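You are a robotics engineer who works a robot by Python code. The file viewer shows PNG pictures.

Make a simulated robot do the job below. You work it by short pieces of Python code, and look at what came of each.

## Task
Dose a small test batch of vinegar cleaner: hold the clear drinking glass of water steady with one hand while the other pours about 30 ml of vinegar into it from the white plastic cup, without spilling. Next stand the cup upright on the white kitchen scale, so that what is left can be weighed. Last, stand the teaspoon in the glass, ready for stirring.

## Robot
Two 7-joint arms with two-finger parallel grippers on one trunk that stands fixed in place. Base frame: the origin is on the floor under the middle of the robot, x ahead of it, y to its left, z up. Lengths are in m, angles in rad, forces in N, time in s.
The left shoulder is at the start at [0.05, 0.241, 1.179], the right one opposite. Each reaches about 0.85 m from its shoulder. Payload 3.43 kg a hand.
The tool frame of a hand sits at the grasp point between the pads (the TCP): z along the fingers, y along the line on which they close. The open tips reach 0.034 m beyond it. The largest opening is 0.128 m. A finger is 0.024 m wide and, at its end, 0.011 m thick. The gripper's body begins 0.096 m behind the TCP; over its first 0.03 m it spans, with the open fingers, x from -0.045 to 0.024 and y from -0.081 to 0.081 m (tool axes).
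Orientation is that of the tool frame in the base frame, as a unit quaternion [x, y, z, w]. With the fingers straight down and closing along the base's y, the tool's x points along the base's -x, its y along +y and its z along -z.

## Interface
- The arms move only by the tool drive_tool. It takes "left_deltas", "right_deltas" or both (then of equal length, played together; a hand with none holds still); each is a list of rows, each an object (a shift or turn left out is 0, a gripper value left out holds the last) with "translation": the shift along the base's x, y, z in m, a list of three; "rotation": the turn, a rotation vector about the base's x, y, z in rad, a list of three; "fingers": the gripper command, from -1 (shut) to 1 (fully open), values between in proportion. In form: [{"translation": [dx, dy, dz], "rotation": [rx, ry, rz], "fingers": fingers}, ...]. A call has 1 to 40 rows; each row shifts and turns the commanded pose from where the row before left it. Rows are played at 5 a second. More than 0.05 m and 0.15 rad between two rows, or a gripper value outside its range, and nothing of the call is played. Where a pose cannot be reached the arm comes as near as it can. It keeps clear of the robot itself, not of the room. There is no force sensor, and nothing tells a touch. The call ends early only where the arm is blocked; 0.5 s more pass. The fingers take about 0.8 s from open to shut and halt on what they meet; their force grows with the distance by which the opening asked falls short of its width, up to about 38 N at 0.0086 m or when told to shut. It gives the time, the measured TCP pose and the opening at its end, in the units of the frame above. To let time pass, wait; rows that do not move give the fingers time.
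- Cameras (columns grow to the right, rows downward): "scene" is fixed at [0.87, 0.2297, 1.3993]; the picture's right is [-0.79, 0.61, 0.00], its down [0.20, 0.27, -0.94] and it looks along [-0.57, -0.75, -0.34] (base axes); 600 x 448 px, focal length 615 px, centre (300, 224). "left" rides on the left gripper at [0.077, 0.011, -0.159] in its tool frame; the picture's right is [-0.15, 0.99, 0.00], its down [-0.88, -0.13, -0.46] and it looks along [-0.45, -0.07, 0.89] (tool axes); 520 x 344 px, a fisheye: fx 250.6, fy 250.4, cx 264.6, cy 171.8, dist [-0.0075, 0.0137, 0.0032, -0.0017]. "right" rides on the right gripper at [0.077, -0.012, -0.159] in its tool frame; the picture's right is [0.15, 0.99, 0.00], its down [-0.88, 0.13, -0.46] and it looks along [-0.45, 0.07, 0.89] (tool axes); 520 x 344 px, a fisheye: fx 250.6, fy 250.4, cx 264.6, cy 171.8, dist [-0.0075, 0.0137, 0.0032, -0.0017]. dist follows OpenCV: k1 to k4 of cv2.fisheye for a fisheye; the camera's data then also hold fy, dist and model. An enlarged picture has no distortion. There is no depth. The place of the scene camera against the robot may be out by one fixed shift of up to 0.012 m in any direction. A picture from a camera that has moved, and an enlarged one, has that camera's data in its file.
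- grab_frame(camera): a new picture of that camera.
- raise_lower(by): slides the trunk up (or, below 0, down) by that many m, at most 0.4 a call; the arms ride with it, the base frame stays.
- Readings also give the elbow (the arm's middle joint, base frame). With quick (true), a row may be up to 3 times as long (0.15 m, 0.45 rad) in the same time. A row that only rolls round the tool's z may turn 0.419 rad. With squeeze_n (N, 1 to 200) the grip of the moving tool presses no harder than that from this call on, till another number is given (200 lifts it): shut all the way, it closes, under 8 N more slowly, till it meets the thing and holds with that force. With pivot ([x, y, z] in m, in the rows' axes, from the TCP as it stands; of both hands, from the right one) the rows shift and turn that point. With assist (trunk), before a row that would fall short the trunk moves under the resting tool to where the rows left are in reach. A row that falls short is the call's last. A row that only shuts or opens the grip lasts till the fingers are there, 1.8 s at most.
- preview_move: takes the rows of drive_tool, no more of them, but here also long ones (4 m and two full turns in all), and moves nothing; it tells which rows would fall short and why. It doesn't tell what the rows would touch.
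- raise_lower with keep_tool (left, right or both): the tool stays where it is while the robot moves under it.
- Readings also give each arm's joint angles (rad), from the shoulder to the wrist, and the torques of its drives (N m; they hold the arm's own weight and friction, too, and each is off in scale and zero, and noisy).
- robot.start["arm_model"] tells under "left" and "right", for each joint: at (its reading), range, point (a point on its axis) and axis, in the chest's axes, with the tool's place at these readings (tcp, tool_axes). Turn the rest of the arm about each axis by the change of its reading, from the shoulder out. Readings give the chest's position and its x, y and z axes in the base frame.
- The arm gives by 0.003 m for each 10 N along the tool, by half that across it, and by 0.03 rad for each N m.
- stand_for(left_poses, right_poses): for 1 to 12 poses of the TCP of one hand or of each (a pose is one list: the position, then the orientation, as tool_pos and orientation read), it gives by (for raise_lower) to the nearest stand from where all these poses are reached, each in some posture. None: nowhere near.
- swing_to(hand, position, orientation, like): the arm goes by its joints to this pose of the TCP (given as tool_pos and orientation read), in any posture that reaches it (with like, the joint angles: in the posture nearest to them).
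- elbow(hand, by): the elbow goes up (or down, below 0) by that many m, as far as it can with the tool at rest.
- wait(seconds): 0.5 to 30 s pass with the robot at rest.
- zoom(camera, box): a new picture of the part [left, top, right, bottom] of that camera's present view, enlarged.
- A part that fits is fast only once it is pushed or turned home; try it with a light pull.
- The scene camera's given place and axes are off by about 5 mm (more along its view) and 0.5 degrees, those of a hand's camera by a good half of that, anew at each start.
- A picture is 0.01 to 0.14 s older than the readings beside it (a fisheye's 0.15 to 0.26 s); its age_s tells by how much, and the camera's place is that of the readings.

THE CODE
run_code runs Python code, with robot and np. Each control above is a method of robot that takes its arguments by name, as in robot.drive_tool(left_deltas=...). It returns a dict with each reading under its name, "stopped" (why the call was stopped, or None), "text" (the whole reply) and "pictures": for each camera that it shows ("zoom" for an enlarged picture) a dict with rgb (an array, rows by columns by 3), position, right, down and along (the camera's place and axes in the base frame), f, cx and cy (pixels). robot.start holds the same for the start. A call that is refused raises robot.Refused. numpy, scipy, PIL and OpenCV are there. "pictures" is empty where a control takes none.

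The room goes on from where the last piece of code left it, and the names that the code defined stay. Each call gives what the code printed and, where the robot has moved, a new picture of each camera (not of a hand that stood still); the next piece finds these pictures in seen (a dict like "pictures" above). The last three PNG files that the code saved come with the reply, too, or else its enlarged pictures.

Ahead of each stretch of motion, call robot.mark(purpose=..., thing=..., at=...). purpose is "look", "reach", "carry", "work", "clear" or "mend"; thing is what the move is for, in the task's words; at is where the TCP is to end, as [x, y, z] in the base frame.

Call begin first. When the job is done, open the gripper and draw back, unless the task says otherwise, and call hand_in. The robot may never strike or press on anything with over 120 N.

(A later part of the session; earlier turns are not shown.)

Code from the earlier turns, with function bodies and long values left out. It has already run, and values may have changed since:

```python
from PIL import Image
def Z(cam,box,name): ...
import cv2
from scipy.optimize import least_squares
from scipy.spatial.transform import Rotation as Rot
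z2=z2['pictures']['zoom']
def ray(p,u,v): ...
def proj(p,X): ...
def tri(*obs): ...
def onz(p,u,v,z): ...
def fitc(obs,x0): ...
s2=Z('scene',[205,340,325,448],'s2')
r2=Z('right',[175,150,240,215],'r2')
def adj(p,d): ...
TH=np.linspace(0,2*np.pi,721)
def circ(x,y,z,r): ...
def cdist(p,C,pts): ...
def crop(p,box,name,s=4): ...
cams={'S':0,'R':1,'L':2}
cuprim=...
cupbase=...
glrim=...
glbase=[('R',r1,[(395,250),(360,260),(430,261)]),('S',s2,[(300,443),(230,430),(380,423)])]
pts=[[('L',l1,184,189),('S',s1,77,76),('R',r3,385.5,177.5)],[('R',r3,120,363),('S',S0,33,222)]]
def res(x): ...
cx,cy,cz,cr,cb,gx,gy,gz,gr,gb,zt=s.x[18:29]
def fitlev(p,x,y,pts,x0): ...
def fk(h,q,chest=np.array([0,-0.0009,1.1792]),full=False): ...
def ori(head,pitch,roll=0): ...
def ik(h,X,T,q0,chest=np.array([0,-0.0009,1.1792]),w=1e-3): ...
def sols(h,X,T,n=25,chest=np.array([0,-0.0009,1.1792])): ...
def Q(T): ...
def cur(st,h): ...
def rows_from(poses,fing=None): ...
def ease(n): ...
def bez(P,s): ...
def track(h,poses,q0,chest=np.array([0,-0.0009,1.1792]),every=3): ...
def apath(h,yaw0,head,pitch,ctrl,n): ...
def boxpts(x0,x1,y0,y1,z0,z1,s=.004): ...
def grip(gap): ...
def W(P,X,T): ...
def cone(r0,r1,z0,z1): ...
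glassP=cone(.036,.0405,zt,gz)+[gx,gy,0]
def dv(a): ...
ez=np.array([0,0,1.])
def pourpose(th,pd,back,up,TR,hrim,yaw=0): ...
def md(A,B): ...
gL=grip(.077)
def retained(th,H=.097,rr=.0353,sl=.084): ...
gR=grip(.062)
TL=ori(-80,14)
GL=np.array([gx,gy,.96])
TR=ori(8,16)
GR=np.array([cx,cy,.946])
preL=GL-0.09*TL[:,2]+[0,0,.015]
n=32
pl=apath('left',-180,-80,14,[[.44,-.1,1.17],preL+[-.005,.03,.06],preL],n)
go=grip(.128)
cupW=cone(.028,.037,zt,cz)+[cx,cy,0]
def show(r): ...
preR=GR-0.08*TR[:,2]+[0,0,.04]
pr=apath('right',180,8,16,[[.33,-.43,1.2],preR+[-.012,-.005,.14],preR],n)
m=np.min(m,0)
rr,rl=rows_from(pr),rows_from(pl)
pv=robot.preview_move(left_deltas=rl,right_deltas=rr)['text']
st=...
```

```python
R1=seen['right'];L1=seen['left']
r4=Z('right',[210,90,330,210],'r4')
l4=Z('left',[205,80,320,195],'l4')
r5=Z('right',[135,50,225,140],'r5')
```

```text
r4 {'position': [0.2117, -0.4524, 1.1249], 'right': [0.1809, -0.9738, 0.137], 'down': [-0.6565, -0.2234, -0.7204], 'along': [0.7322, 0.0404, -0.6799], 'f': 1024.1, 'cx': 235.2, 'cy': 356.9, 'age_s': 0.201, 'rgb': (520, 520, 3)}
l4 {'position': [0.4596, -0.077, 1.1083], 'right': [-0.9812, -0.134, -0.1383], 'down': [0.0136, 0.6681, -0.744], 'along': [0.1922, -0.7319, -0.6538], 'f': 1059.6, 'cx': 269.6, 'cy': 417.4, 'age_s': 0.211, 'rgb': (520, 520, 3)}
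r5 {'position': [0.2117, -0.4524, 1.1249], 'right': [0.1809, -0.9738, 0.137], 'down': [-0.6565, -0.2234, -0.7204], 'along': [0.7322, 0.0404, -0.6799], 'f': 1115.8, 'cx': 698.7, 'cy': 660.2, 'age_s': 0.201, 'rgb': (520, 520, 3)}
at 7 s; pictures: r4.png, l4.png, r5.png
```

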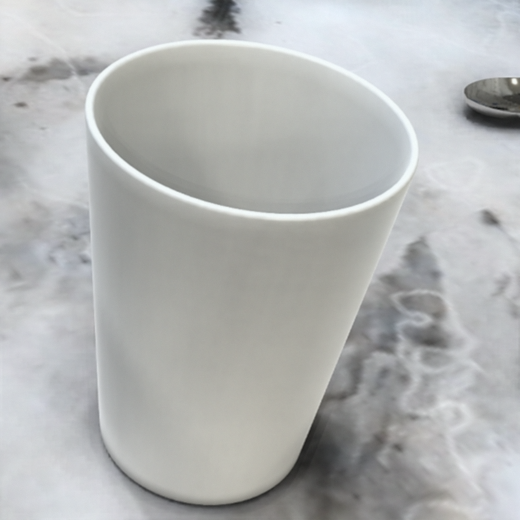

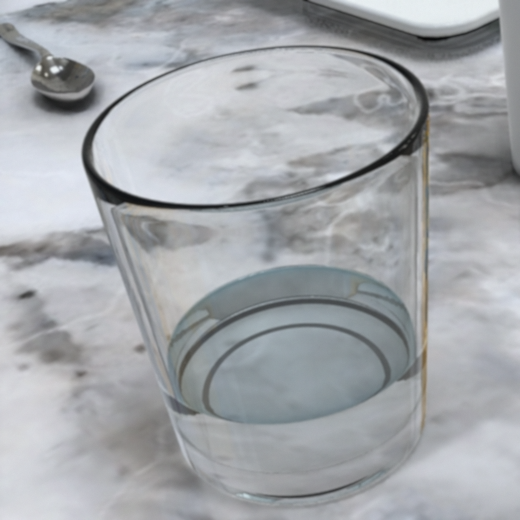

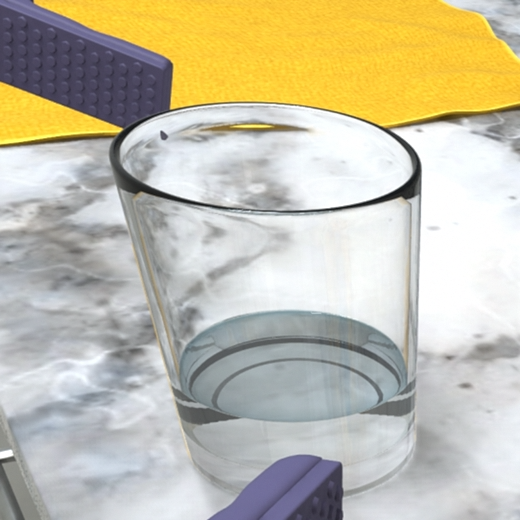

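```python
l5=Z('left',[298,42,382,126],'l5')
r6=Z('right',[308,75,378,145],'r6')
l6=Z('left',[185,60,245,120],'l6')
```

```text
l5 {'position': [0.4596, -0.077, 1.1083], 'right': [-0.9812, -0.134, -0.1383], 'down': [0.0136, 0.6681, -0.744], 'along': [0.1922, -0.7319, -0.6538], 'f': 1189.5, 'cx': -155.9, 'cy': 741.2, 'age_s': 0.211, 'rgb': (520, 520, 3)}
r6 {'position': [0.2117, -0.4524, 1.1249], 'right': [0.1809, -0.9738, 0.137], 'down': [-0.6565, -0.2234, -0.7204], 'along': [0.7322, 0.0404, -0.6799], 'f': 1530.7, 'cx': -269.2, 'cy': 680.0, 'age_s': 0.201, 'rgb': (520, 520, 3)}
l6 {'position': [0.4596, -0.077, 1.1083], 'right': [-0.9812, -0.134, -0.1383], 'down': [0.0136, 0.6681, -0.744], 'along': [0.1922, -0.7319, -0.6538], 'f': 1807.8, 'cx': 651.7, 'cy': 900.0, 'age_s': 0.211, 'rgb': (520, 520, 3)}
at 7 s; pictures: l5.png, r6.png, l6.png
```

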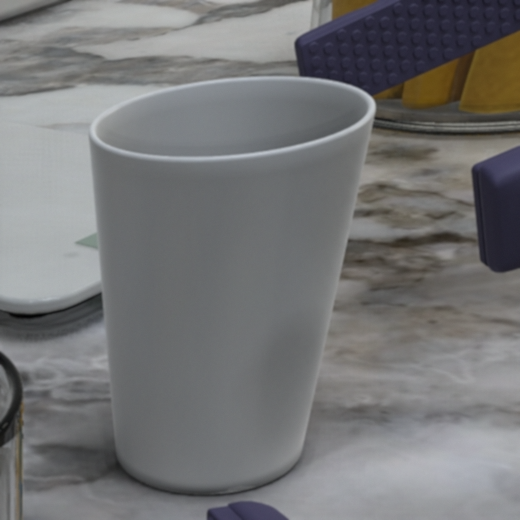

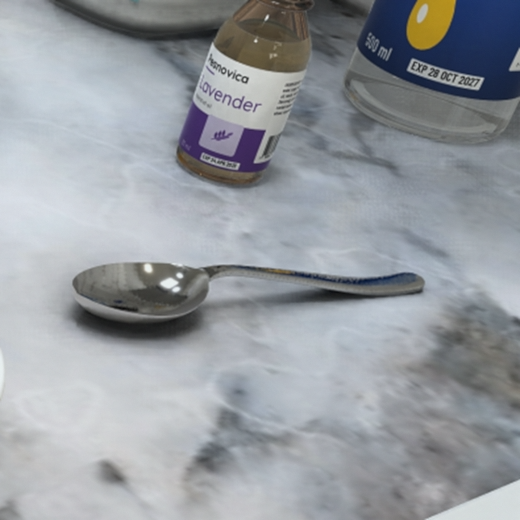

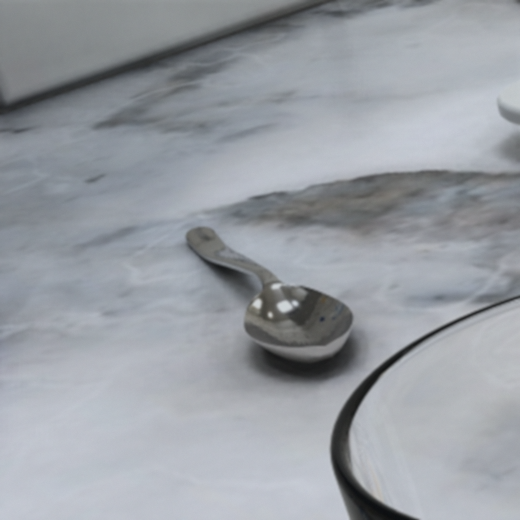

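```python
def adjc(p,d):
    B=np.stack([p['right'],p['down'],p['along']],1);return adj(p,np.r_[B@d[:3],B@d[3:6]])
cuprim2=cuprim+[('R',r4,[(85,108),(205,40),(418.5,153),(290,221),(120,60),(330,64),(385,98),(130,175),(200,208),(380,204)]),('L',l5,[(89,133),(270,76),(376,106),(180,162),(150,93),(290,152)])]
cupbase2=cupbase+[('R',r4,[(205,505),(150,492),(110,457),(260,496),(290,472)]),('L',l5,[(205,494),(150,486),(270,482),(122,467),(297,462)])]
glrim2=glrim+[('L',l4,[(82,157),(310,45),(429,106),(200,209),(130,92),(200,60),(400,64),(320,192)]),('R',r5,[(110,157),(245,102),(422,170),(280,214),(160,112),(360,121)])]
glbase2=glbase+[('L',l4,[(280,507),(220,492),(360,491),(405,461)]),('R',r5,[(400,484),(200,474)])]
pts2=pts+[[('R',r6,424,283),('L',l6,196,229),('S',z2,33,257)],[('R',r6,208,270),('L',l6,271,282),('S',z2,172,262)],[('R',r6,102,468),('L',l4,246,68),('S',z2,353,243)]]
def res(x):
    D=x[:18].reshape(3,6);cx,cy,cz,cr,cb,gx,gy,gz,gr,gb,zt=x[18:29];E=x[29:53].reshape(4,6);P=x[53:].reshape(-1,3)
    def A(c,p):
        q=adjc(p,D[cams[c]])
        if c!='S':q=adj(q,E[(cams[c]-1)*2+int(p['position'][2]<1.3)])
        return q
    o=[D[0,:3]/.007,D[0,3:]/.006,D[1,:3]/.002,D[1,3:]/.004,D[2,:3]/.002,D[2,3:]/.004,E[:,:3].ravel()/.0007,E[:,3:].ravel()/.002]
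    for obs,C,sg in((cuprim2,circ(cx,cy,cz,cr),1),(cupbase2,circ(cx,cy,zt+.002,cb),2),(glrim2,circ(gx,gy,gz,gr),1),(glbase2,circ(gx,gy,zt+.002,gb),3)):
        for c,p,q in obs:
            o.append(cdist(A(c,p),C,q)/(sg*(0.0005 if c=='S' else 0.0015)))
    for X,ob in zip(P,pts2):
        for c,p,u,v in ob:o.append((proj(A(c,p),X)[0]-[u,v])/p['f']/0.003)
    return np.concatenate(o)
x0=np.r_[np.zeros(18),.418,-.435,1.01,.037,.027,.511,-.294,1.0,.041,.037,.908,np.zeros(24),.39,-.65,.915,.61,-.9,1.02,.72,-.62,.91,.66,-.56,.91,.55,-.5,.91]
s=least_squares(res,x0,x_scale=.01,loss='soft_l1')
print(s.cost,len(s.fun));print(s.x[:18].reshape(3,6).round(4));print(s.x[29:53].reshape(4,6).round(4));print(dict(zip('cx,cy,cz,cr,cb,gx,gy,gz,gr,gb,zt'.split(','),s.x[18:29].round(4).tolist())),s.x[53:].reshape(-1,3).round(4))
print(np.sqrt(np.diag(np.linalg.inv(s.jac.T@s.jac)))[18:29].round(4))
D=s.x[:18].reshape(3,6);cx,cy,cz,cr,cb,gx,gy,gz,gr,gb,zt=s.x[18:29];E=s.x[29:53].reshape(4,6)
print('cup liquid',fitlev(adj(adjc(r2,D[1]),E[0]),cx,cy,[(177,222),(190,272),(222,309),(270,336),(320,343),(370,330),(402,306)],[.95,.03]))
print('glass liquid',fitlev(adjc(s2,D[0]),gx,gy,[(185,290),(300,213),(415,285),(300,359),(225,232),(380,236),(220,342),(380,339)],[.93,.035]))
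print('glass liquid L',fitlev(adj(adjc(l4,D[2]),E[3]),gx,gy,[(168,360),(300,265),(417,345),(280,423),(220,290),(380,283),(350,408)],[.93,.035]))
print('glass liquid R',fitlev(adj(adjc(r5,D[1]),E[1]),gx,gy,[(179,366),(285,310),(407,372),(300,422),(210,328),(370,330)],[.93,.035]))
```

```text
22.009376095327788 166
[[ 0.0054 -0.0042  0.0062  0.001   0.0059 -0.0026]
 [-0.0002 -0.0024  0.0015  0.004   0.0009 -0.0009]
 [ 0.0005  0.0014 -0.0051 -0.0001 -0.0004  0.0014]]
[[ 0.     -0.0002 -0.0001 -0.0004  0.0005 -0.0007]
 [ 0.0001 -0.0001  0.0001 -0.0011 -0.0004 -0.0001]
 [-0.      0.      0.      0.0001  0.0002 -0.0001]
 [-0.0001  0.0003 -0.      0.0002 -0.0002  0.    ]]
{'cx': 0.4154, 'cy': -0.4351, 'cz': 1.011, 'cr': 0.037, 'cb': 0.0288, 'gx': 0.5075, 'gy': -0.295, 'gz': 1.0033, 'gr': 0.0399, 'gb': 0.0354, 'zt': 0.9097} [[ 0.3874 -0.6365  0.929 ]
 [ 0.6013 -0.887   1.0357]
 [ 0.7144 -0.626   0.9096]
 [ 0.6583 -0.5453  0.9234]
 [ 0.5572 -0.5173  0.9133]]
[0.0012 0.0008 0.0016 0.0002 0.0007 0.0012 0.0008 0.0015 0.0002 0.0009
 0.0017]
cup liquid (array([0.961, 0.031]), array([-0.1, -0.2, -1. ,  0.3,  0.8,  0.2,  0. ]))
glass liquid (array([0.9398, 0.034 ]), array([-1.2,  2.5, -1.6,  0.1,  2.4, -2.9,  0.5,  1.7]))
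glass liquid L (array([0.9394, 0.0339]), array([-3.4,  2.8,  2.6, -0.6, -0.8, -0.5,  0.6]))
glass liquid R (array([0.94  , 0.0335]), array([-0.8,  2.4,  0.6,  0.4,  1. , -2.9]))
at 7 s; pictures: none, as the robot has not moved
```

```python
GL=np.array([gx,gy,.961]);GR=np.array([cx,cy,.947])
def path(h,ctrl,T1,n,st_=None):
    X0,T0=cur(st_ or st,h);rv=Rot.from_matrix(T1@T0.T).as_rotvec()
    return [(bez([X0]+ctrl,s),Rot.from_rotvec(rv*s).as_matrix()@T0) for s in ease(n)]
def fv(gap):return 2*gap/0.128-1
n=9
pr=path('right',[GR-.04*TR[:,2],GR],TR,n);pl=path('left',[GL-.04*TL[:,2],GL],TL,n)
rr=rows_from(pr,[None]*5+[fv(.11),fv(.1),fv(.092),fv(.086)]);rl=rows_from(pl,[None]*5+[fv(.115),fv(.108),fv(.1),fv(.095)])
pv=robot.preview_move(left_deltas=rl,right_deltas=rr)['text'];print(pv)
if pv.startswith('every'):
    robot.mark(purpose='reach',thing='clear drinking glass (left hand) and white plastic cup (right hand)',at=GR.tolist())
    st=robot.drive_tool(left_deltas=rl,right_deltas=rr);show(st)
    if st['stopped'] is None and np.linalg.norm(cur(st,'right')[0]-GR)<.004 and np.linalg.norm(cur(st,'left')[0]-GL)<.004:
        st=robot.drive_tool(left_deltas=[{'fingers':-1}],right_deltas=[{'fingers':-1}],squeeze_n=20);show(st)
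```

```text
every row is in reach
stopped None
time_s 9.1
left_tool_pos [0.508, -0.2955, 0.9619]
left_orientation [0.602, -0.508, 0.472, 0.396]
left_finger_gap 0.0949
left_joint angles [1.147, -0.087, -1.471, 1.065, -1.023, 0.29, -1.03]
right_tool_pos [0.4141, -0.4342, 0.9481]
right_orientation [0.797, 0.056, 0.6, -0.041]
right_finger_gap 0.0861
right_joint angles [1.995, 2.187, -2.435, 2.203, 0.068, -0.056, -2.138]
right_elbow [-0.0998, -0.5012, 1.0971]
chest position [-0.0, -0.0009, 1.1788]
stopped None
time_s 10.6
left_tool_pos [0.5078, -0.2955, 0.962]
left_orientation [0.602, -0.508, 0.472, 0.395]
left_finger_gap 0.0764
left_joint angles [1.147, -0.087, -1.471, 1.065, -1.023, 0.29, -1.03]
right_tool_pos [0.4141, -0.4342, 0.9481]
right_orientation [0.797, 0.056, 0.6, -0.041]
right_finger_gap 0.0651
right_joint angles [1.993, 2.187, -2.435, 2.203, 0.07, -0.056, -2.138]
right_elbow [-0.0998, -0.5012, 1.0971]
chest position [-0.0, -0.0009, 1.1788]
at 11 s; pictures: scene, right, left
```

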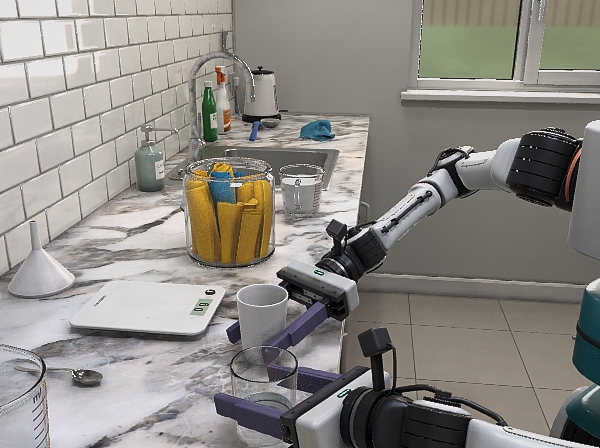

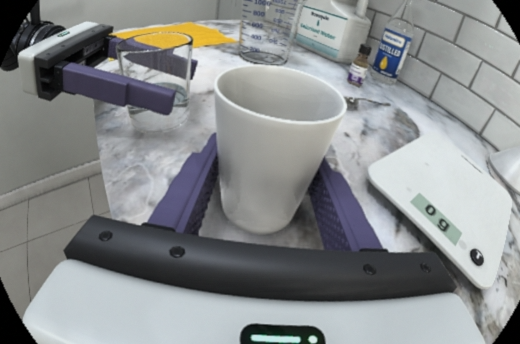

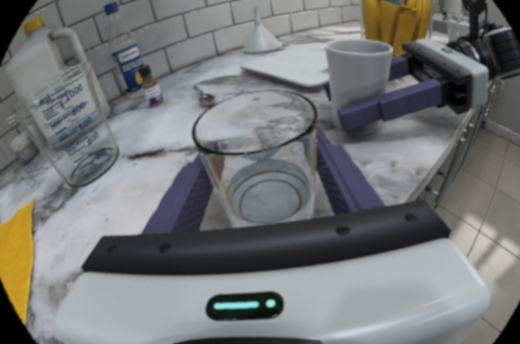

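```python
R2=seen['right'];L2=seen['left']
l7=Z('left',[185,85,335,235],'l7')
s3=Z('scene',[205,340,325,448],'s3')
r7=Z('right',[195,55,365,225],'r7')
XR0,TR0=cur(st,'right');XL0,TL0=cur(st,'left')
def fitrim(p,pts,r,x0):
    q=least_squares(lambda a:cdist(p,circ(a[0],a[1],a[2],r),pts)*p['f'],x0,x_scale=.01);return q.x.round(4),q.fun.round(1)
```

```text
l7 {'position': [0.473, -0.1647, 1.0742], 'right': [-0.9801, -0.1342, -0.1463], 'down': [0.0193, 0.6685, -0.7435], 'along': [0.1975, -0.7315, -0.6527], 'f': 805.7, 'cx': 276.8, 'cy': 303.2, 'age_s': 0.201, 'rgb': (520, 520, 3)}
s3 {'position': [0.87, 0.2297, 1.3993], 'right': [-0.7932, 0.6089, 0.0], 'down': [0.2042, 0.2661, -0.9421], 'along': [-0.5736, -0.7473, -0.3354], 'f': 2552.9, 'cx': 445.2, 'cy': -481.2, 'age_s': 0.044, 'rgb': (448, 600, 3)}
r7 {'position': [0.2829, -0.4404, 1.0655], 'right': [0.1764, -0.9741, 0.1415], 'down': [-0.6547, -0.2234, -0.7221], 'along': [0.735, 0.0348, -0.6773], 'f': 675.2, 'cx': 208.6, 'cy': 363.7, 'age_s': 0.191, 'rgb': (520, 520, 3)}
at 11 s; pictures: l7.png, s3.png, r7.png
```

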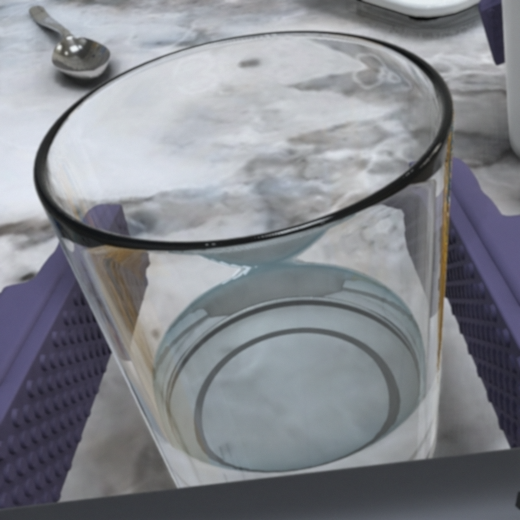

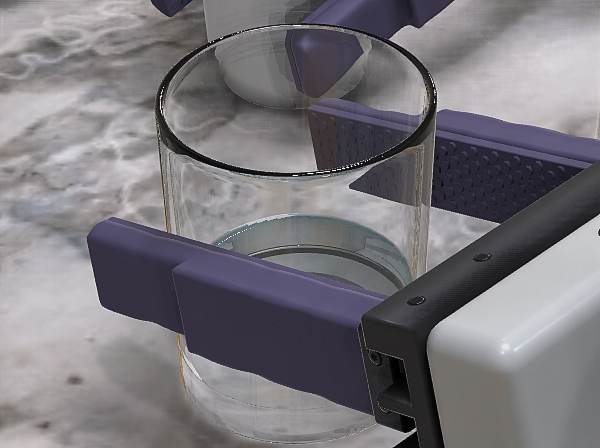

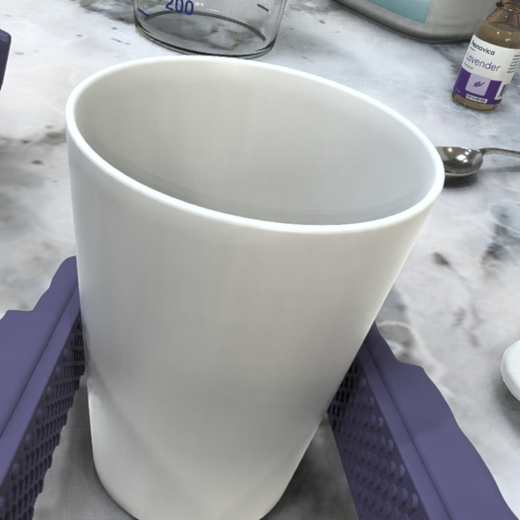

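```python
c_,e_=fitrim(adjc(r7,D[1]),[(65,108),(190,56),(444,172),(300,234),(100,70),(300,72),(400,117),(120,183),(200,220),(400,221)],cr,[cx,cy,cz]);print('cup',c_,e_)
g_,e_=fitrim(adjc(l7,D[2]),[(33,175),(300,30),(454,110),(180,250),(100,84),(200,43),(400,46),(330,222)],gr,[gx,gy,gz]);print('glass',g_,e_)
print('glass liquid L',fitlev(adjc(l7,D[2]),g_[0],g_[1],[(154,385),(270,471),(426,365),(350,270),(200,297),(350,455),(200,458)],[.93,.035]))
rimoff=np.array([cx,cy,cz])*.5+c_*.5-XR0;print(rimoff)
PD=75;dP=dv(PD);kP=np.cross(ez,dP)
def pose_pour(th,back,up):
    Rt=Rot.from_rotvec(kP*np.radians(th)).as_matrix();L=np.array([gx,gy,gz+up])-back*dP
    return L-Rt@(rimoff+.036*dP),Rt@TR0
cupT=(cone(.0288,.037,zt-cz,0)+rimoff)@TR0   # tool frame
glassP=cone(.0365,.0405,zt,gz)+[gx,gy,0]
gR=grip(.065);LP=np.vstack([W(v,XL0,TL0) for v in grip(.0765).values()])
def chk(pp):
    o=[]
    for X,T in pp:
        RP=np.vstack([W(v,X,T) for v in gR.values()]);C=W(cupT,X,T)
        o.append((md(C,glassP),md(RP,glassP),md(RP,LP),md(C,LP),C[:,2].min(),RP[:,2].min()))
    return np.array(o)
n=22
Xe,Te=pose_pour(48,.016,.042)
pc=[(bez([XR0,XR0+[0,0,.06],Xe-.03*dP+[0,0,.012],Xe],s),Rot.from_rotvec(kP*np.radians(48*np.clip((s-.12)/.88,0,1)**1.2)).as_matrix()@TR0) for s in ease(n)]
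pp=[pose_pour(t,.015,u) for t,u in((52,.036),(56,.031),(60,.028),(64,.027))]
print(chk(pc+pp).round(3))
track('right',pc+pp,st['right_joint angles'])
print(robot.preview_move(right_deltas=rows_from(pc+pp))['text'])
```

```text
cup [ 0.4141 -0.4338  1.012 ] [-1.8  1.2  0.1  0.3  1.4  0.8 -0.5 -0.5  3.1 -1.4]
glass [ 0.5082 -0.2947  1.0033] [-0.  -0.3  0.3  0.3  0.1  0.1 -0.2 -0.6]
glass liquid L (array([0.939 , 0.0339]), array([-4.7,  0.2, -1.8,  2.2,  2.3,  1.2,  2.3]))
[ 0.00062672 -0.00022693  0.0634083 ]
[[0.09  0.072 0.052 0.074 0.91  0.927]
 [0.09  0.072 0.052 0.074 0.911 0.928]
 [0.091 0.072 0.051 0.074 0.914 0.931]
 [0.091 0.072 0.05  0.074 0.919 0.936]
 [0.09  0.07  0.049 0.074 0.925 0.942]
 [0.089 0.068 0.048 0.073 0.933 0.95 ]
 [0.086 0.065 0.047 0.071 0.941 0.957]
 [0.082 0.061 0.046 0.069 0.949 0.963]
 [0.077 0.056 0.044 0.067 0.955 0.969]
 [0.072 0.052 0.043 0.065 0.961 0.973]
 [0.067 0.046 0.042 0.063 0.966 0.977]
 [0.062 0.042 0.041 0.062 0.971 0.98 ]
 [0.057 0.037 0.041 0.06  0.975 0.982]
 [0.052 0.032 0.041 0.059 0.978 0.984]
 [0.047 0.028 0.039 0.057 0.981 0.985]
 [0.042 0.024 0.037 0.056 0.983 0.985]
 [0.037 0.02  0.036 0.054 0.984 0.984]
 [0.031 0.016 0.033 0.052 0.984 0.983]
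 [0.026 0.012 0.031 0.05  0.984 0.981]
 [0.023 0.01  0.029 0.048 0.984 0.979]
 [0.02  0.008 0.027 0.046 0.983 0.978]
 [0.018 0.008 0.026 0.045 0.983 0.977]
 [0.018 0.007 0.026 0.045 0.983 0.977]
 [0.015 0.01  0.026 0.045 0.983 0.974]
 [0.014 0.013 0.026 0.045 0.984 0.973]
 [0.014 0.016 0.028 0.046 0.987 0.975]
 [0.015 0.018 0.031 0.049 0.992 0.978]]
0 [ 1.99  2.18 -2.44  2.2   0.07 -0.06 -2.14] e 0.0 elbow [-0.1 -0.5  1.1]
3 [ 1.96  2.17 -2.39  2.22  0.09 -0.07 -2.13] e 0.0 elbow [-0.1  -0.51  1.1 ]
6 [ 1.86  2.12 -2.26  2.27  0.13 -0.14 -2.12] e 0.0 elbow [-0.09 -0.51  1.13]
9 [ 1.71  2.02 -2.06  2.34  0.2  -0.31 -2.18] e 0.0 elbow [-0.07 -0.53  1.15]
12 [ 1.63  1.9  -1.89  2.38  0.31 -0.52 -2.32] e 0.0 elbow [-0.03 -0.54  1.17]
15 [ 1.62  1.77 -1.81  2.41  0.37 -0.75 -2.45] e 0.0 elbow [ 0.01 -0.55  1.17]
18 [ 1.62  1.63 -1.79  2.42  0.37 -0.98 -2.54] e 0.0 elbow [ 0.05 -0.55  1.18]
21 [ 1.62  1.56 -1.79  2.43  0.35 -1.09 -2.58] e 0.0 elbow [ 0.07 -0.55  1.18]
24 [ 1.62  1.5  -1.8   2.43  0.34 -1.21 -2.67] e 0.0 elbow [ 0.09 -0.55  1.18]
26 [ 1.63  1.44 -1.8   2.44  0.34 -1.33 -2.77] e 0.0 elbow [ 0.11 -0.55  1.18]
every row is in reach
at 11 s; pictures: scene
```

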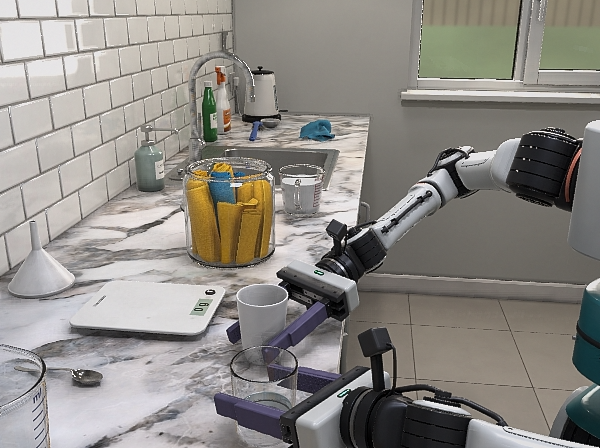

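```python
Xe,Te=pose_pour(48,.016,.045)
pc=[(bez([XR0,XR0+[0,0,.06],Xe-.03*dP+[0,0,.012],Xe],s),Rot.from_rotvec(kP*np.radians(48*np.clip((s-.12)/.88,0,1)**1.2)).as_matrix()@TR0) for s in ease(20)]
robot.mark(purpose='carry',thing='white plastic cup of vinegar, to above the glass',at=Xe.tolist())
st=robot.drive_tool(right_deltas=rows_from(pc));show(st)
def tilt(st):
    X,T=cur(st,'right');a=T@TR0.T@ez;Rt=T@TR0.T
    dd=a*[1,1,0];dd/=np.linalg.norm(dd);lip=X+Rt@(rimoff+.036*dd)
    return round(float(np.degrees(np.arccos(a[2]))),2),(lip-[gx,gy,gz]).round(4)
print(tilt(st))
r8=Z('right',[150,40,370,260],'r8');s4=Z('scene',[180,270,360,448],'s4');l8=Z('left',[185,35,385,235],'l8')
```

```text
stopped None
time_s 14.9
left_tool_pos [0.5079, -0.2956, 0.962]
left_orientation [0.602, -0.508, 0.472, 0.395]
left_finger_gap 0.0765
left_joint angles [1.143, -0.089, -1.47, 1.063, -1.023, 0.29, -1.033]
right_tool_pos [0.4843, -0.3802, 1.0317]
right_orientation [0.807, 0.282, 0.443, 0.27]
right_finger_gap 0.065
right_joint angles [1.567, 1.564, -1.73, 2.426, 0.367, -1.086, -2.595]
right_elbow [0.073, -0.5524, 1.176]
chest position [0.0001, -0.001, 1.1796]
(47.95, array([-0.0042, -0.0166,  0.0442]))
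r8 {'position': [0.378, -0.2878, 1.1404], 'right': [0.281, -0.5854, 0.7604], 'down': [-0.7609, -0.6188, -0.1952], 'along': [0.5848, -0.5238, -0.6194], 'f': 496.2, 'cx': 272.5, 'cy': 318.0, 'age_s': 0.206, 'rgb': (520, 520, 3)}
s4 {'position': [0.87, 0.2297, 1.3993], 'right': [-0.7932, 0.6089, 0.0], 'down': [0.2042, 0.2661, -0.9421], 'along': [-0.5736, -0.7473, -0.3354], 'f': 1549.0, 'cx': 375.5, 'cy': -115.8, 'age_s': 0.027, 'rgb': (448, 600, 3)}
l8 {'position': [0.473, -0.1648, 1.0741], 'right': [-0.9801, -0.1342, -0.1463], 'down': [0.0195, 0.6683, -0.7437], 'along': [0.1976, -0.7317, -0.6524], 'f': 544.1, 'cx': 200.1, 'cy': 365.2, 'age_s': 0.218, 'rgb': (520, 520, 3)}
at 16 s; pictures: scene, right, r8.png, s4.png, l8.png
```

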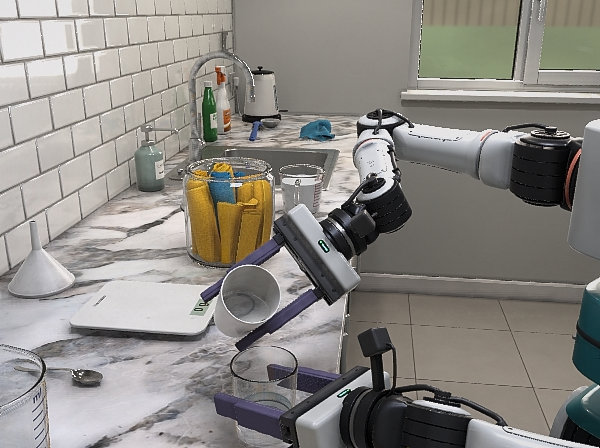

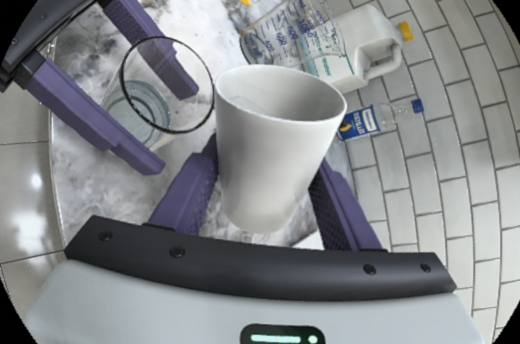

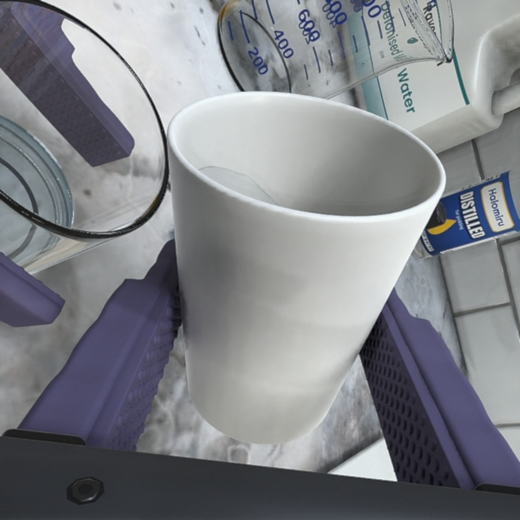

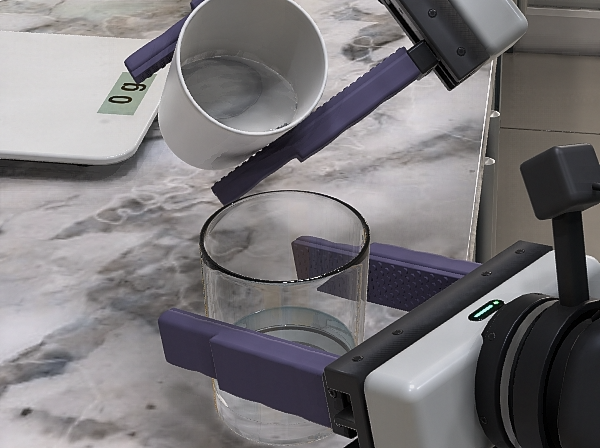

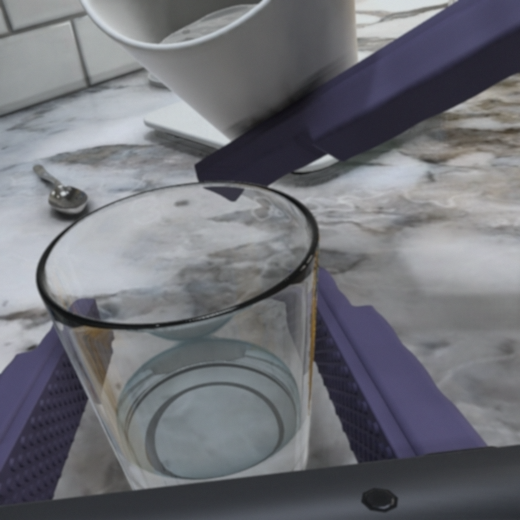

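```python
s5=Z('scene',[200,258,300,345],'s5')
X,T=cur(st,'right');Rt=T@TR0.T
def overlay(p,curves,name,sc=1):
    im=np.ascontiguousarray(cv2.resize(p['rgb'],None,fx=sc,fy=sc,interpolation=cv2.INTER_CUBIC))
    for C,col in curves:
        for u,v in proj(p,C):
            if np.isfinite(u) and abs(u)<3000 and abs(v)<3000:cv2.circle(im,(int(round((u+.5)*sc-.5)),int(round((v+.5)*sc-.5))),1,col,-1)
    Image.fromarray(im).save(name+'.png')
def surf(X,Rt,dz):
    # line where a level plane dz below the inner lip meets the inner wall
    c=X+Rt@rimoff;a=Rt@ez;lip=c+Rt@(.0353*dP);o=[]
    for t in TH[::10]:
        e=Rt@np.array([np.cos(t),np.sin(t),0]);p0=c+.0353*e;v=-a-.084*e;s_=(lip[2]-dz-p0[2])/v[2]
        if 0<=s_<=.097:o.append(p0+s_*v)
    return np.array(o)
rimW=(circ(0,0,0,.037)[::10]+rimoff)@Rt.T+X
overlay(adjc(s5,D[0]),[(rimW,(255,0,0)),(surf(X,Rt,.008),(0,200,0))],'o1',2)
def retained2(th,dz,H=.097,rr=.0353,sl=.084):
    z=np.linspace(0,H,400);r=rr-sl*z;t=np.radians(th)
    xc=rr-z/np.tan(t)+dz/np.sin(t);u=np.clip(xc/r,-1,1)
    return np.trapezoid(r*r*(np.arccos(u)-u*np.sqrt(1-u*u)),z)*1e6
print([(d,round(retained2(48,d),1)) for d in(.006,.007,.008,.009,.01)])
```

```text
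s5 {'position': [0.87, 0.2297, 1.3993], 'right': [-0.7932, 0.6089, 0.0], 'down': [0.2042, 0.2661, -0.9421], 'along': [-0.5736, -0.7473, -0.3354], 'f': 3169.1, 'cx': 557.5, 'cy': -175.1, 'age_s': 0.028, 'rgb': (448, 600, 3)}
[(0.006, np.float64(136.1)), (0.007, np.float64(131.4)), (0.008, np.float64(126.8)), (0.009, np.float64(122.3)), (0.01, np.float64(117.8))]
at 16 s; pictures: s5.png, o1.png
```

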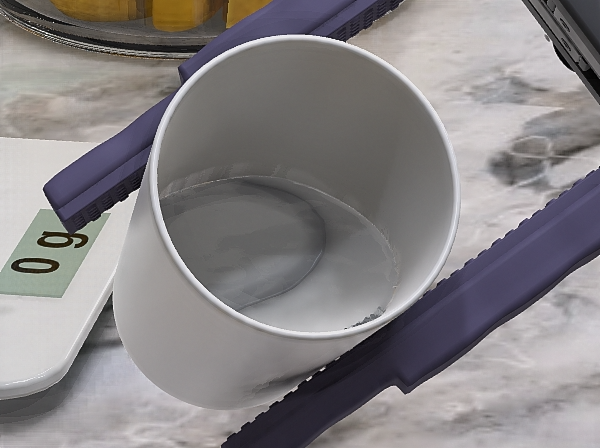

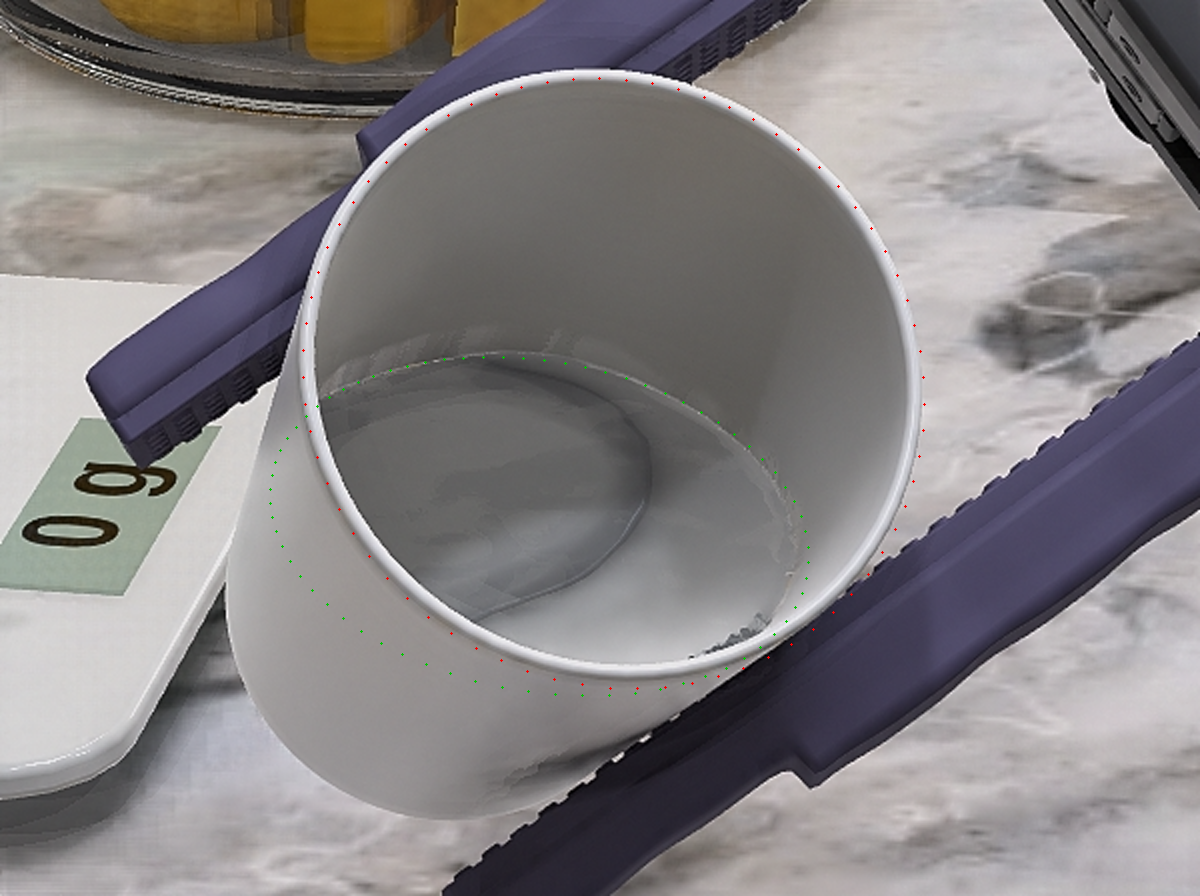

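```python
def upf(t):return float(np.interp(t,[48,52,56,60,64],[.045,.037,.031,.028,.027]))
def pourrows(ths,start):
    return rows_from([pose_pour(t,.016,upf(t)) for t in [start]+list(ths)])
robot.mark(purpose='work',thing='pour about 30 ml of vinegar from the white plastic cup into the glass',at=pose_pour(63,.016,upf(63))[0].tolist())
t_a=st['time_s']
st=robot.drive_tool(right_deltas=pourrows([50,53,56,58.5,60.5,62,63],48));t0=st['time_s'];print(t0,tilt(st),st['stopped'])
rec=[]
for i in range(3):
    z=robot.zoom(camera='scene',box=[185,280,345,440]);rec.append(z['pictures']['zoom']);print({k:v for k,v in z.items() if k!='pictures'})
    if i==2:break
    w=robot.wait(seconds=.5);print('t',w['time_s'])
    if w['time_s']-t0>1.3:break
st=robot.drive_tool(right_deltas=pourrows([60,57,55],63));print(st['time_s'],tilt(st),st['stopped'])
Image.fromarray(np.hstack([r['rgb'][:,100:500] for r in rec])).save('rec.png')
s6=Z('scene',[205,340,325,448],'s6');l9=Z('left',[185,85,335,235],'l9')
```

```text
17.5 (62.89, array([-0.0051, -0.0148,  0.0262])) None
{'stopped': None, 'text': '2.80 times; it has an f, cx and cy of its own', '2.80 times; it has an f, cx and cy of its own': ''}
t 18.2
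{'stopped': None, 'text': '2.80 times; it has an f, cx and cy of its own', '2.80 times; it has an f, cx and cy of its own': ''}
t 19.0
20.1 (55.04, array([-0.0034, -0.0163,  0.0333])) None
s6 {'position': [0.87, 0.2297, 1.3993], 'right': [-0.7932, 0.6089, 0.0], 'down': [0.2042, 0.2661, -0.9421], 'along': [-0.5736, -0.7473, -0.3354], 'f': 2552.9, 'cx': 445.2, 'cy': -481.2, 'age_s': 0.041, 'rgb': (448, 600, 3)}
l9 {'position': [0.4731, -0.1648, 1.0742], 'right': [-0.9801, -0.1342, -0.1462], 'down': [0.0193, 0.6684, -0.7435], 'along': [0.1975, -0.7315, -0.6526], 'f': 805.7, 'cx': 276.8, 'cy': 303.2, 'age_s': 0.199, 'rgb': (520, 520, 3)}
at 21 s; pictures: scene, right, rec.png, s6.png, l9.png
```

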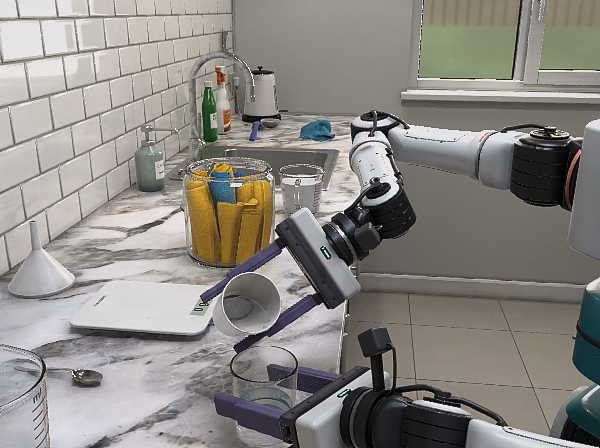

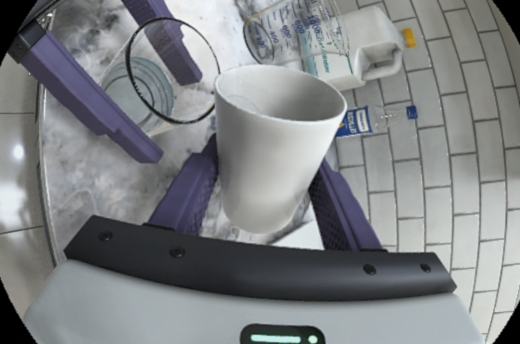

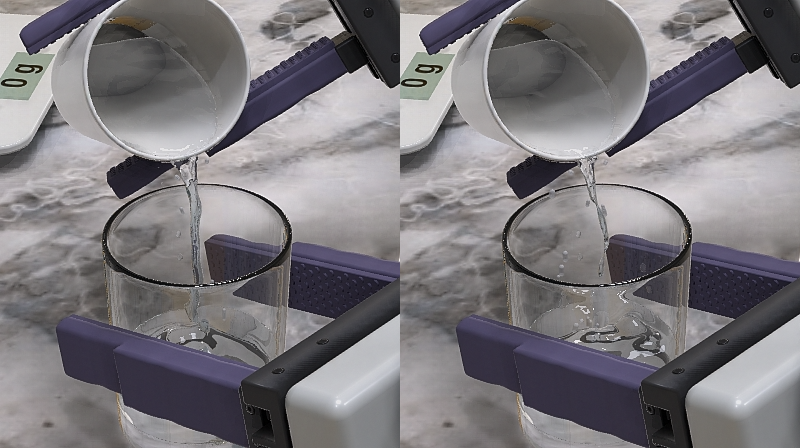

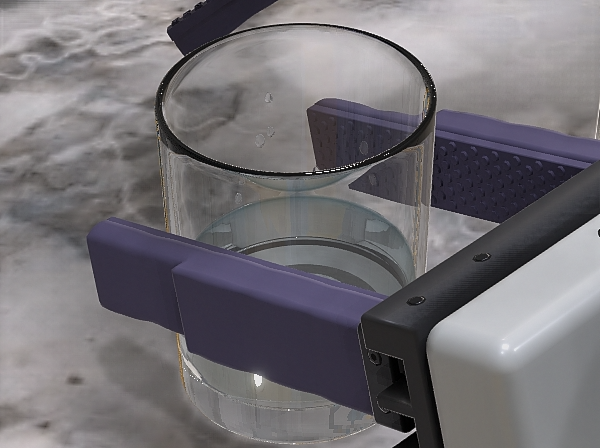

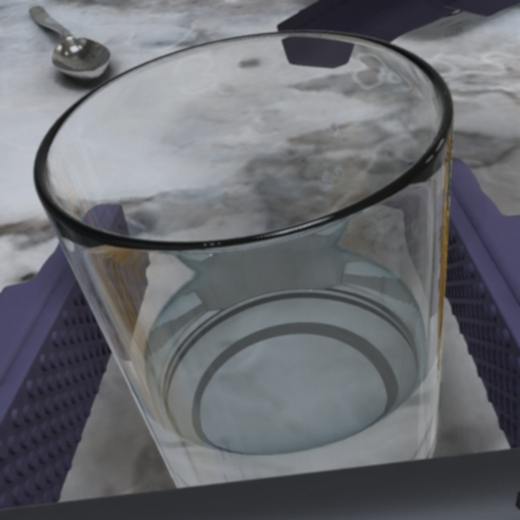

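```python
a=Z('scene',[235,375,295,420],'tmp');l10=Z('left',[235,195,295,235],'tmp');s7=Z('scene',[200,262,300,349],'s7')
def side(ps,box,name,s=4):
    ims=[np.array(Image.fromarray(p['rgb']).crop(box).resize(((box[2]-box[0])*s,(box[3]-box[1])*s),Image.BICUBIC)) for p in ps];Image.fromarray(np.hstack(ims)).save(name+'.png')
side([s3,s6],(230,170,380,260),'c1');side([l7,l9],(190,410,340,490),'c2')
for p in(l7,l9):
    g=p['rgb'][435:485,255:285].astype(float).mean(1);t=g[:,2]-g[:,0];print(np.round(g.mean(1)).astype(int));print(np.round(t).astype(int))
for p in(s3,s6):
    g=p['rgb'][185:225,290:310].astype(float).mean(1);t=g[:,2]-g[:,0];print(np.round(g.mean(1)).astype(int));print(np.round(t).astype(int))
rl_=lambda z:.0340+(z-.9395)*.045
for z in np.arange(.939,.9505,.001):
    a1=proj(adjc(l7,D[2]),circ(g_[0],g_[1],z,rl_(z)));a2=proj(adjc(s3,D[0]),circ(gx,gy,z,rl_(z)))
    print(round(z,4),a1[:,1].max().round(1),a2[:,1].min().round(1))
X,T=cur(st,'right');Rt=T@TR0.T
print([(d,round(retained2(55,d),1)) for d in(.004,.005,.006,.007,.008)])
overlay(adjc(s7,D[0]),[((circ(0,0,0,.037)[::10]+rimoff)@Rt.T+X,(255,0,0)),(surf(X,Rt,.005),(0,200,0)),(surf(X,Rt,.007),(0,0,255))],'o1',2)
```

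```text
tmp {'position': [0.87, 0.2297, 1.3993], 'right': [-0.7932, 0.6089, 0.0], 'down': [0.2042, 0.2661, -0.9421], 'along': [-0.5736, -0.7473, -0.3354], 'f': 6127.0, 'cx': 648.4, 'cy': -1503.3, 'age_s': 0.041, 'rgb': (448, 600, 3)}
tmp {'position': [0.4731, -0.1648, 1.0742], 'right': [-0.9801, -0.1342, -0.1462], 'down': [0.0193, 0.6684, -0.7435], 'along': [0.1975, -0.7315, -0.6526], 'f': 1939.8, 'cx': 256.3, 'cy': -81.7, 'age_s': 0.199, 'rgb': (520, 520, 3)}
s7 {'position': [0.87, 0.2297, 1.3993], 'right': [-0.7932, 0.6089, 0.0], 'down': [0.2042, 0.2661, -0.9421], 'along': [-0.5736, -0.7473, -0.3354], 'f': 3169.1, 'cx': 557.5, 'cy': -195.7, 'age_s': 0.041, 'rgb': (448, 600, 3)}
[144 144 144 144 144 143 143 143 142 141 141 141 140 140 139 139 138 138
 138 137 136 136 135 135 133 132 131 130 128 127 125 124 122 119 111  97
  96 123 150 159 152 134 108  83  67  61  60  60  60  60]
[13 13 13 14 13 13 14 14 14 14 14 14 14 15 15 15 16 16 16 16 17 17 17 17
 17 18 18 18 18 18 19 19 19 19 17 14 11  9  8  8  8  7  6  6  6  6  6  6
  7  7]
[118 117 117 117 116 116 115 114 113 112 110 109 108 106 105 102  99  98
 100 109 123 134 137 137 138 138 138 137 136 135 135 135 135 135 136 137
 137 138 138 137 130 114  91  70  55  50  49  49  49  49]
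[14 14 14 14 14 14 14 15 15 16 16 17 17 17 17 18 18 17 15 12 10  9  8  8
  8  8  8  8  8  8  8  8  8  7  7  8  8  7  7  7  7  6  6  6  6  6  6  6
  6  6]
[149 150 152 149 142 147 155 161 159 159 157 162 161 156 152 150 147 146
 145 146 145 147 150 152 152 153 150 147 167 147 144  94  99 104 109 111
 112 113 115 118]
[-4 -3 -3 -3 -3 -2 -3 -2 -2 -2 -2 -2 -3 -3 -3 -3 -3 -3 -3 -3 -3 -3 -3 -3
 -3 -3 -3 -1  4 11 17 19 18 16 14 13 12 10 10  9]
[108 104 102  99  92  90 105 112 107 106 106  94  87  95  99 101 102 105
 106 107 108 108 109 110 111 112 113 113 114 115 115 115 116 116 117 116
 117 118 117 117]
[ 8  9 11 13 13 11  7  4  4  6  9 12 14 15 14 12 10 10  9  8  7  6  6  6
  6  6  6  5  5  5  5  4  4  5  5  5  5  5  5  5]
0.939 471.3 217.8
0.94 468.6 214.9
0.941 465.9 212.0
0.942 463.1 209.1
0.943 460.4 206.3
0.944 457.6 203.4
0.945 454.7 200.5
0.946 451.9 197.6
0.947 449.0 194.7
0.948 446.1 191.8
0.949 443.2 188.9
0.95 440.3 186.0
[(0.004, np.float64(111.2)), (0.005, np.float64(106.0)), (0.006, np.float64(100.9)), (0.007, np.float64(95.9)), (0.008, np.float64(91.0))]
at 21 s; pictures: c1.png, c2.png, o1.png
```

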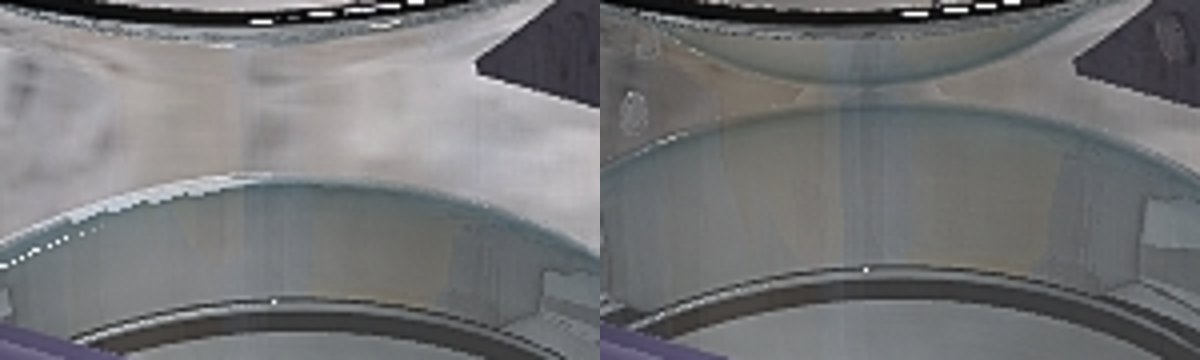

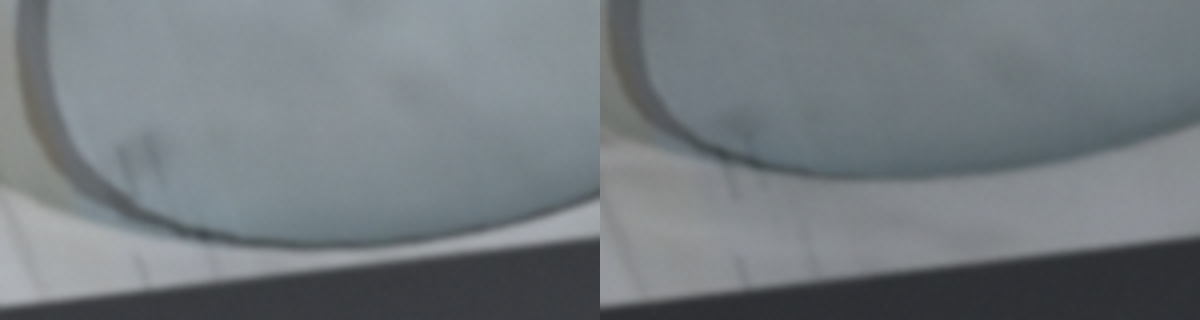

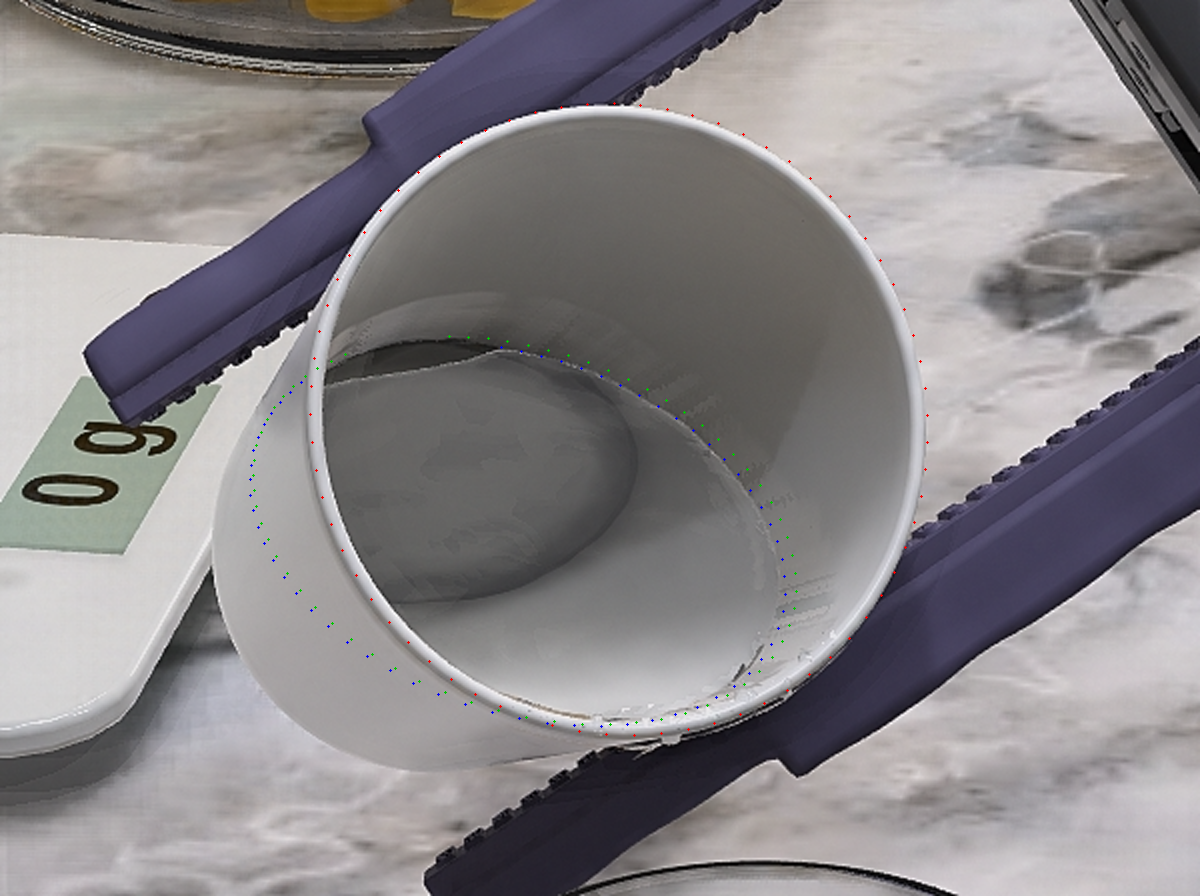

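```python
from scipy.optimize import brentq
ths=np.arange(50,70.1,.5);RET=np.array([retained(t) for t in ths])
def simp(seq,V,k,h0):
    t=np.arange(len(seq))*.2;tt=np.arange(0,t[-1],.005);a=np.interp(tt,t,seq);a=np.convolve(np.r_[[a[0]]*10,a,[a[-1]]*10],np.ones(21)/21,'valid');V0=V;qm=0
    for x in a:
        h=max(0,(V-np.interp(x,ths,RET))/4600-h0);q=k*h*h*1e6;V-=q*.005;qm=max(qm,q)
    return V0-V,qm
first=[48,50,53,56,58.5,60.5,62,63]+[62.9]*10+[60,57,55]
for h0 in(0,.001,.0017,.0022):
    k=brentq(lambda k:simp(first,125,k,h0)[0]-24,.05,20)
    print(h0,round(k,2),[np.round(simp(sq,101,k,h0),1).tolist() for sq in([55,58,61.5,64,65,65,65,62,58,54],[55,58,61.5,64,65,65,62,58,54],[55,58,61.5,63.5,64.5,64.5,64.5,64.5,62,58,54])])
l11=Z('left',[230,20,330,120],'l11');r9=Z('right',[130,30,260,160],'r9');s8=Z('scene',[220,315,300,375],'s8')
```

```text
0 0.43 [[6.4, 10.1], [4.9, 10.1], [6.3, 8.2]]
0.001 0.77 [[6.5, 11.3], [5.0, 11.3], [6.1, 8.8]]
0.0017 1.37 [[6.9, 13.1], [5.3, 13.1], [6.1, 9.9]]
0.0022 2.61 [[7.6, 16.1], [6.0, 16.1], [6.4, 12.0]]
l11 {'position': [0.4731, -0.1648, 1.0742], 'right': [-0.9801, -0.1342, -0.1462], 'down': [0.0193, 0.6684, -0.7435], 'along': [0.1975, -0.7315, -0.6526], 'f': 1033.5, 'cx': 183.4, 'cy': 737.2, 'age_s': 0.199, 'rgb': (520, 520, 3)}
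r9 {'position': [0.3822, -0.2765, 1.1289], 'right': [0.3064, -0.4888, 0.8168], 'down': [-0.7652, -0.6368, -0.0941], 'along': [0.5662, -0.5962, -0.5692], 'f': 775.9, 'cx': 531.0, 'cy': 556.6, 'age_s': 0.188, 'rgb': (520, 520, 3)}
s8 {'position': [0.87, 0.2297, 1.3993], 'right': [-0.7932, 0.6089, 0.0], 'down': [0.2042, 0.2661, -0.9421], 'along': [-0.5736, -0.7473, -0.3354], 'f': 4595.2, 'cx': 598.7, 'cy': -679.5, 'age_s': 0.041, 'rgb': (448, 600, 3)}
at 21 s; pictures: l11.png, r9.png, s8.png
```

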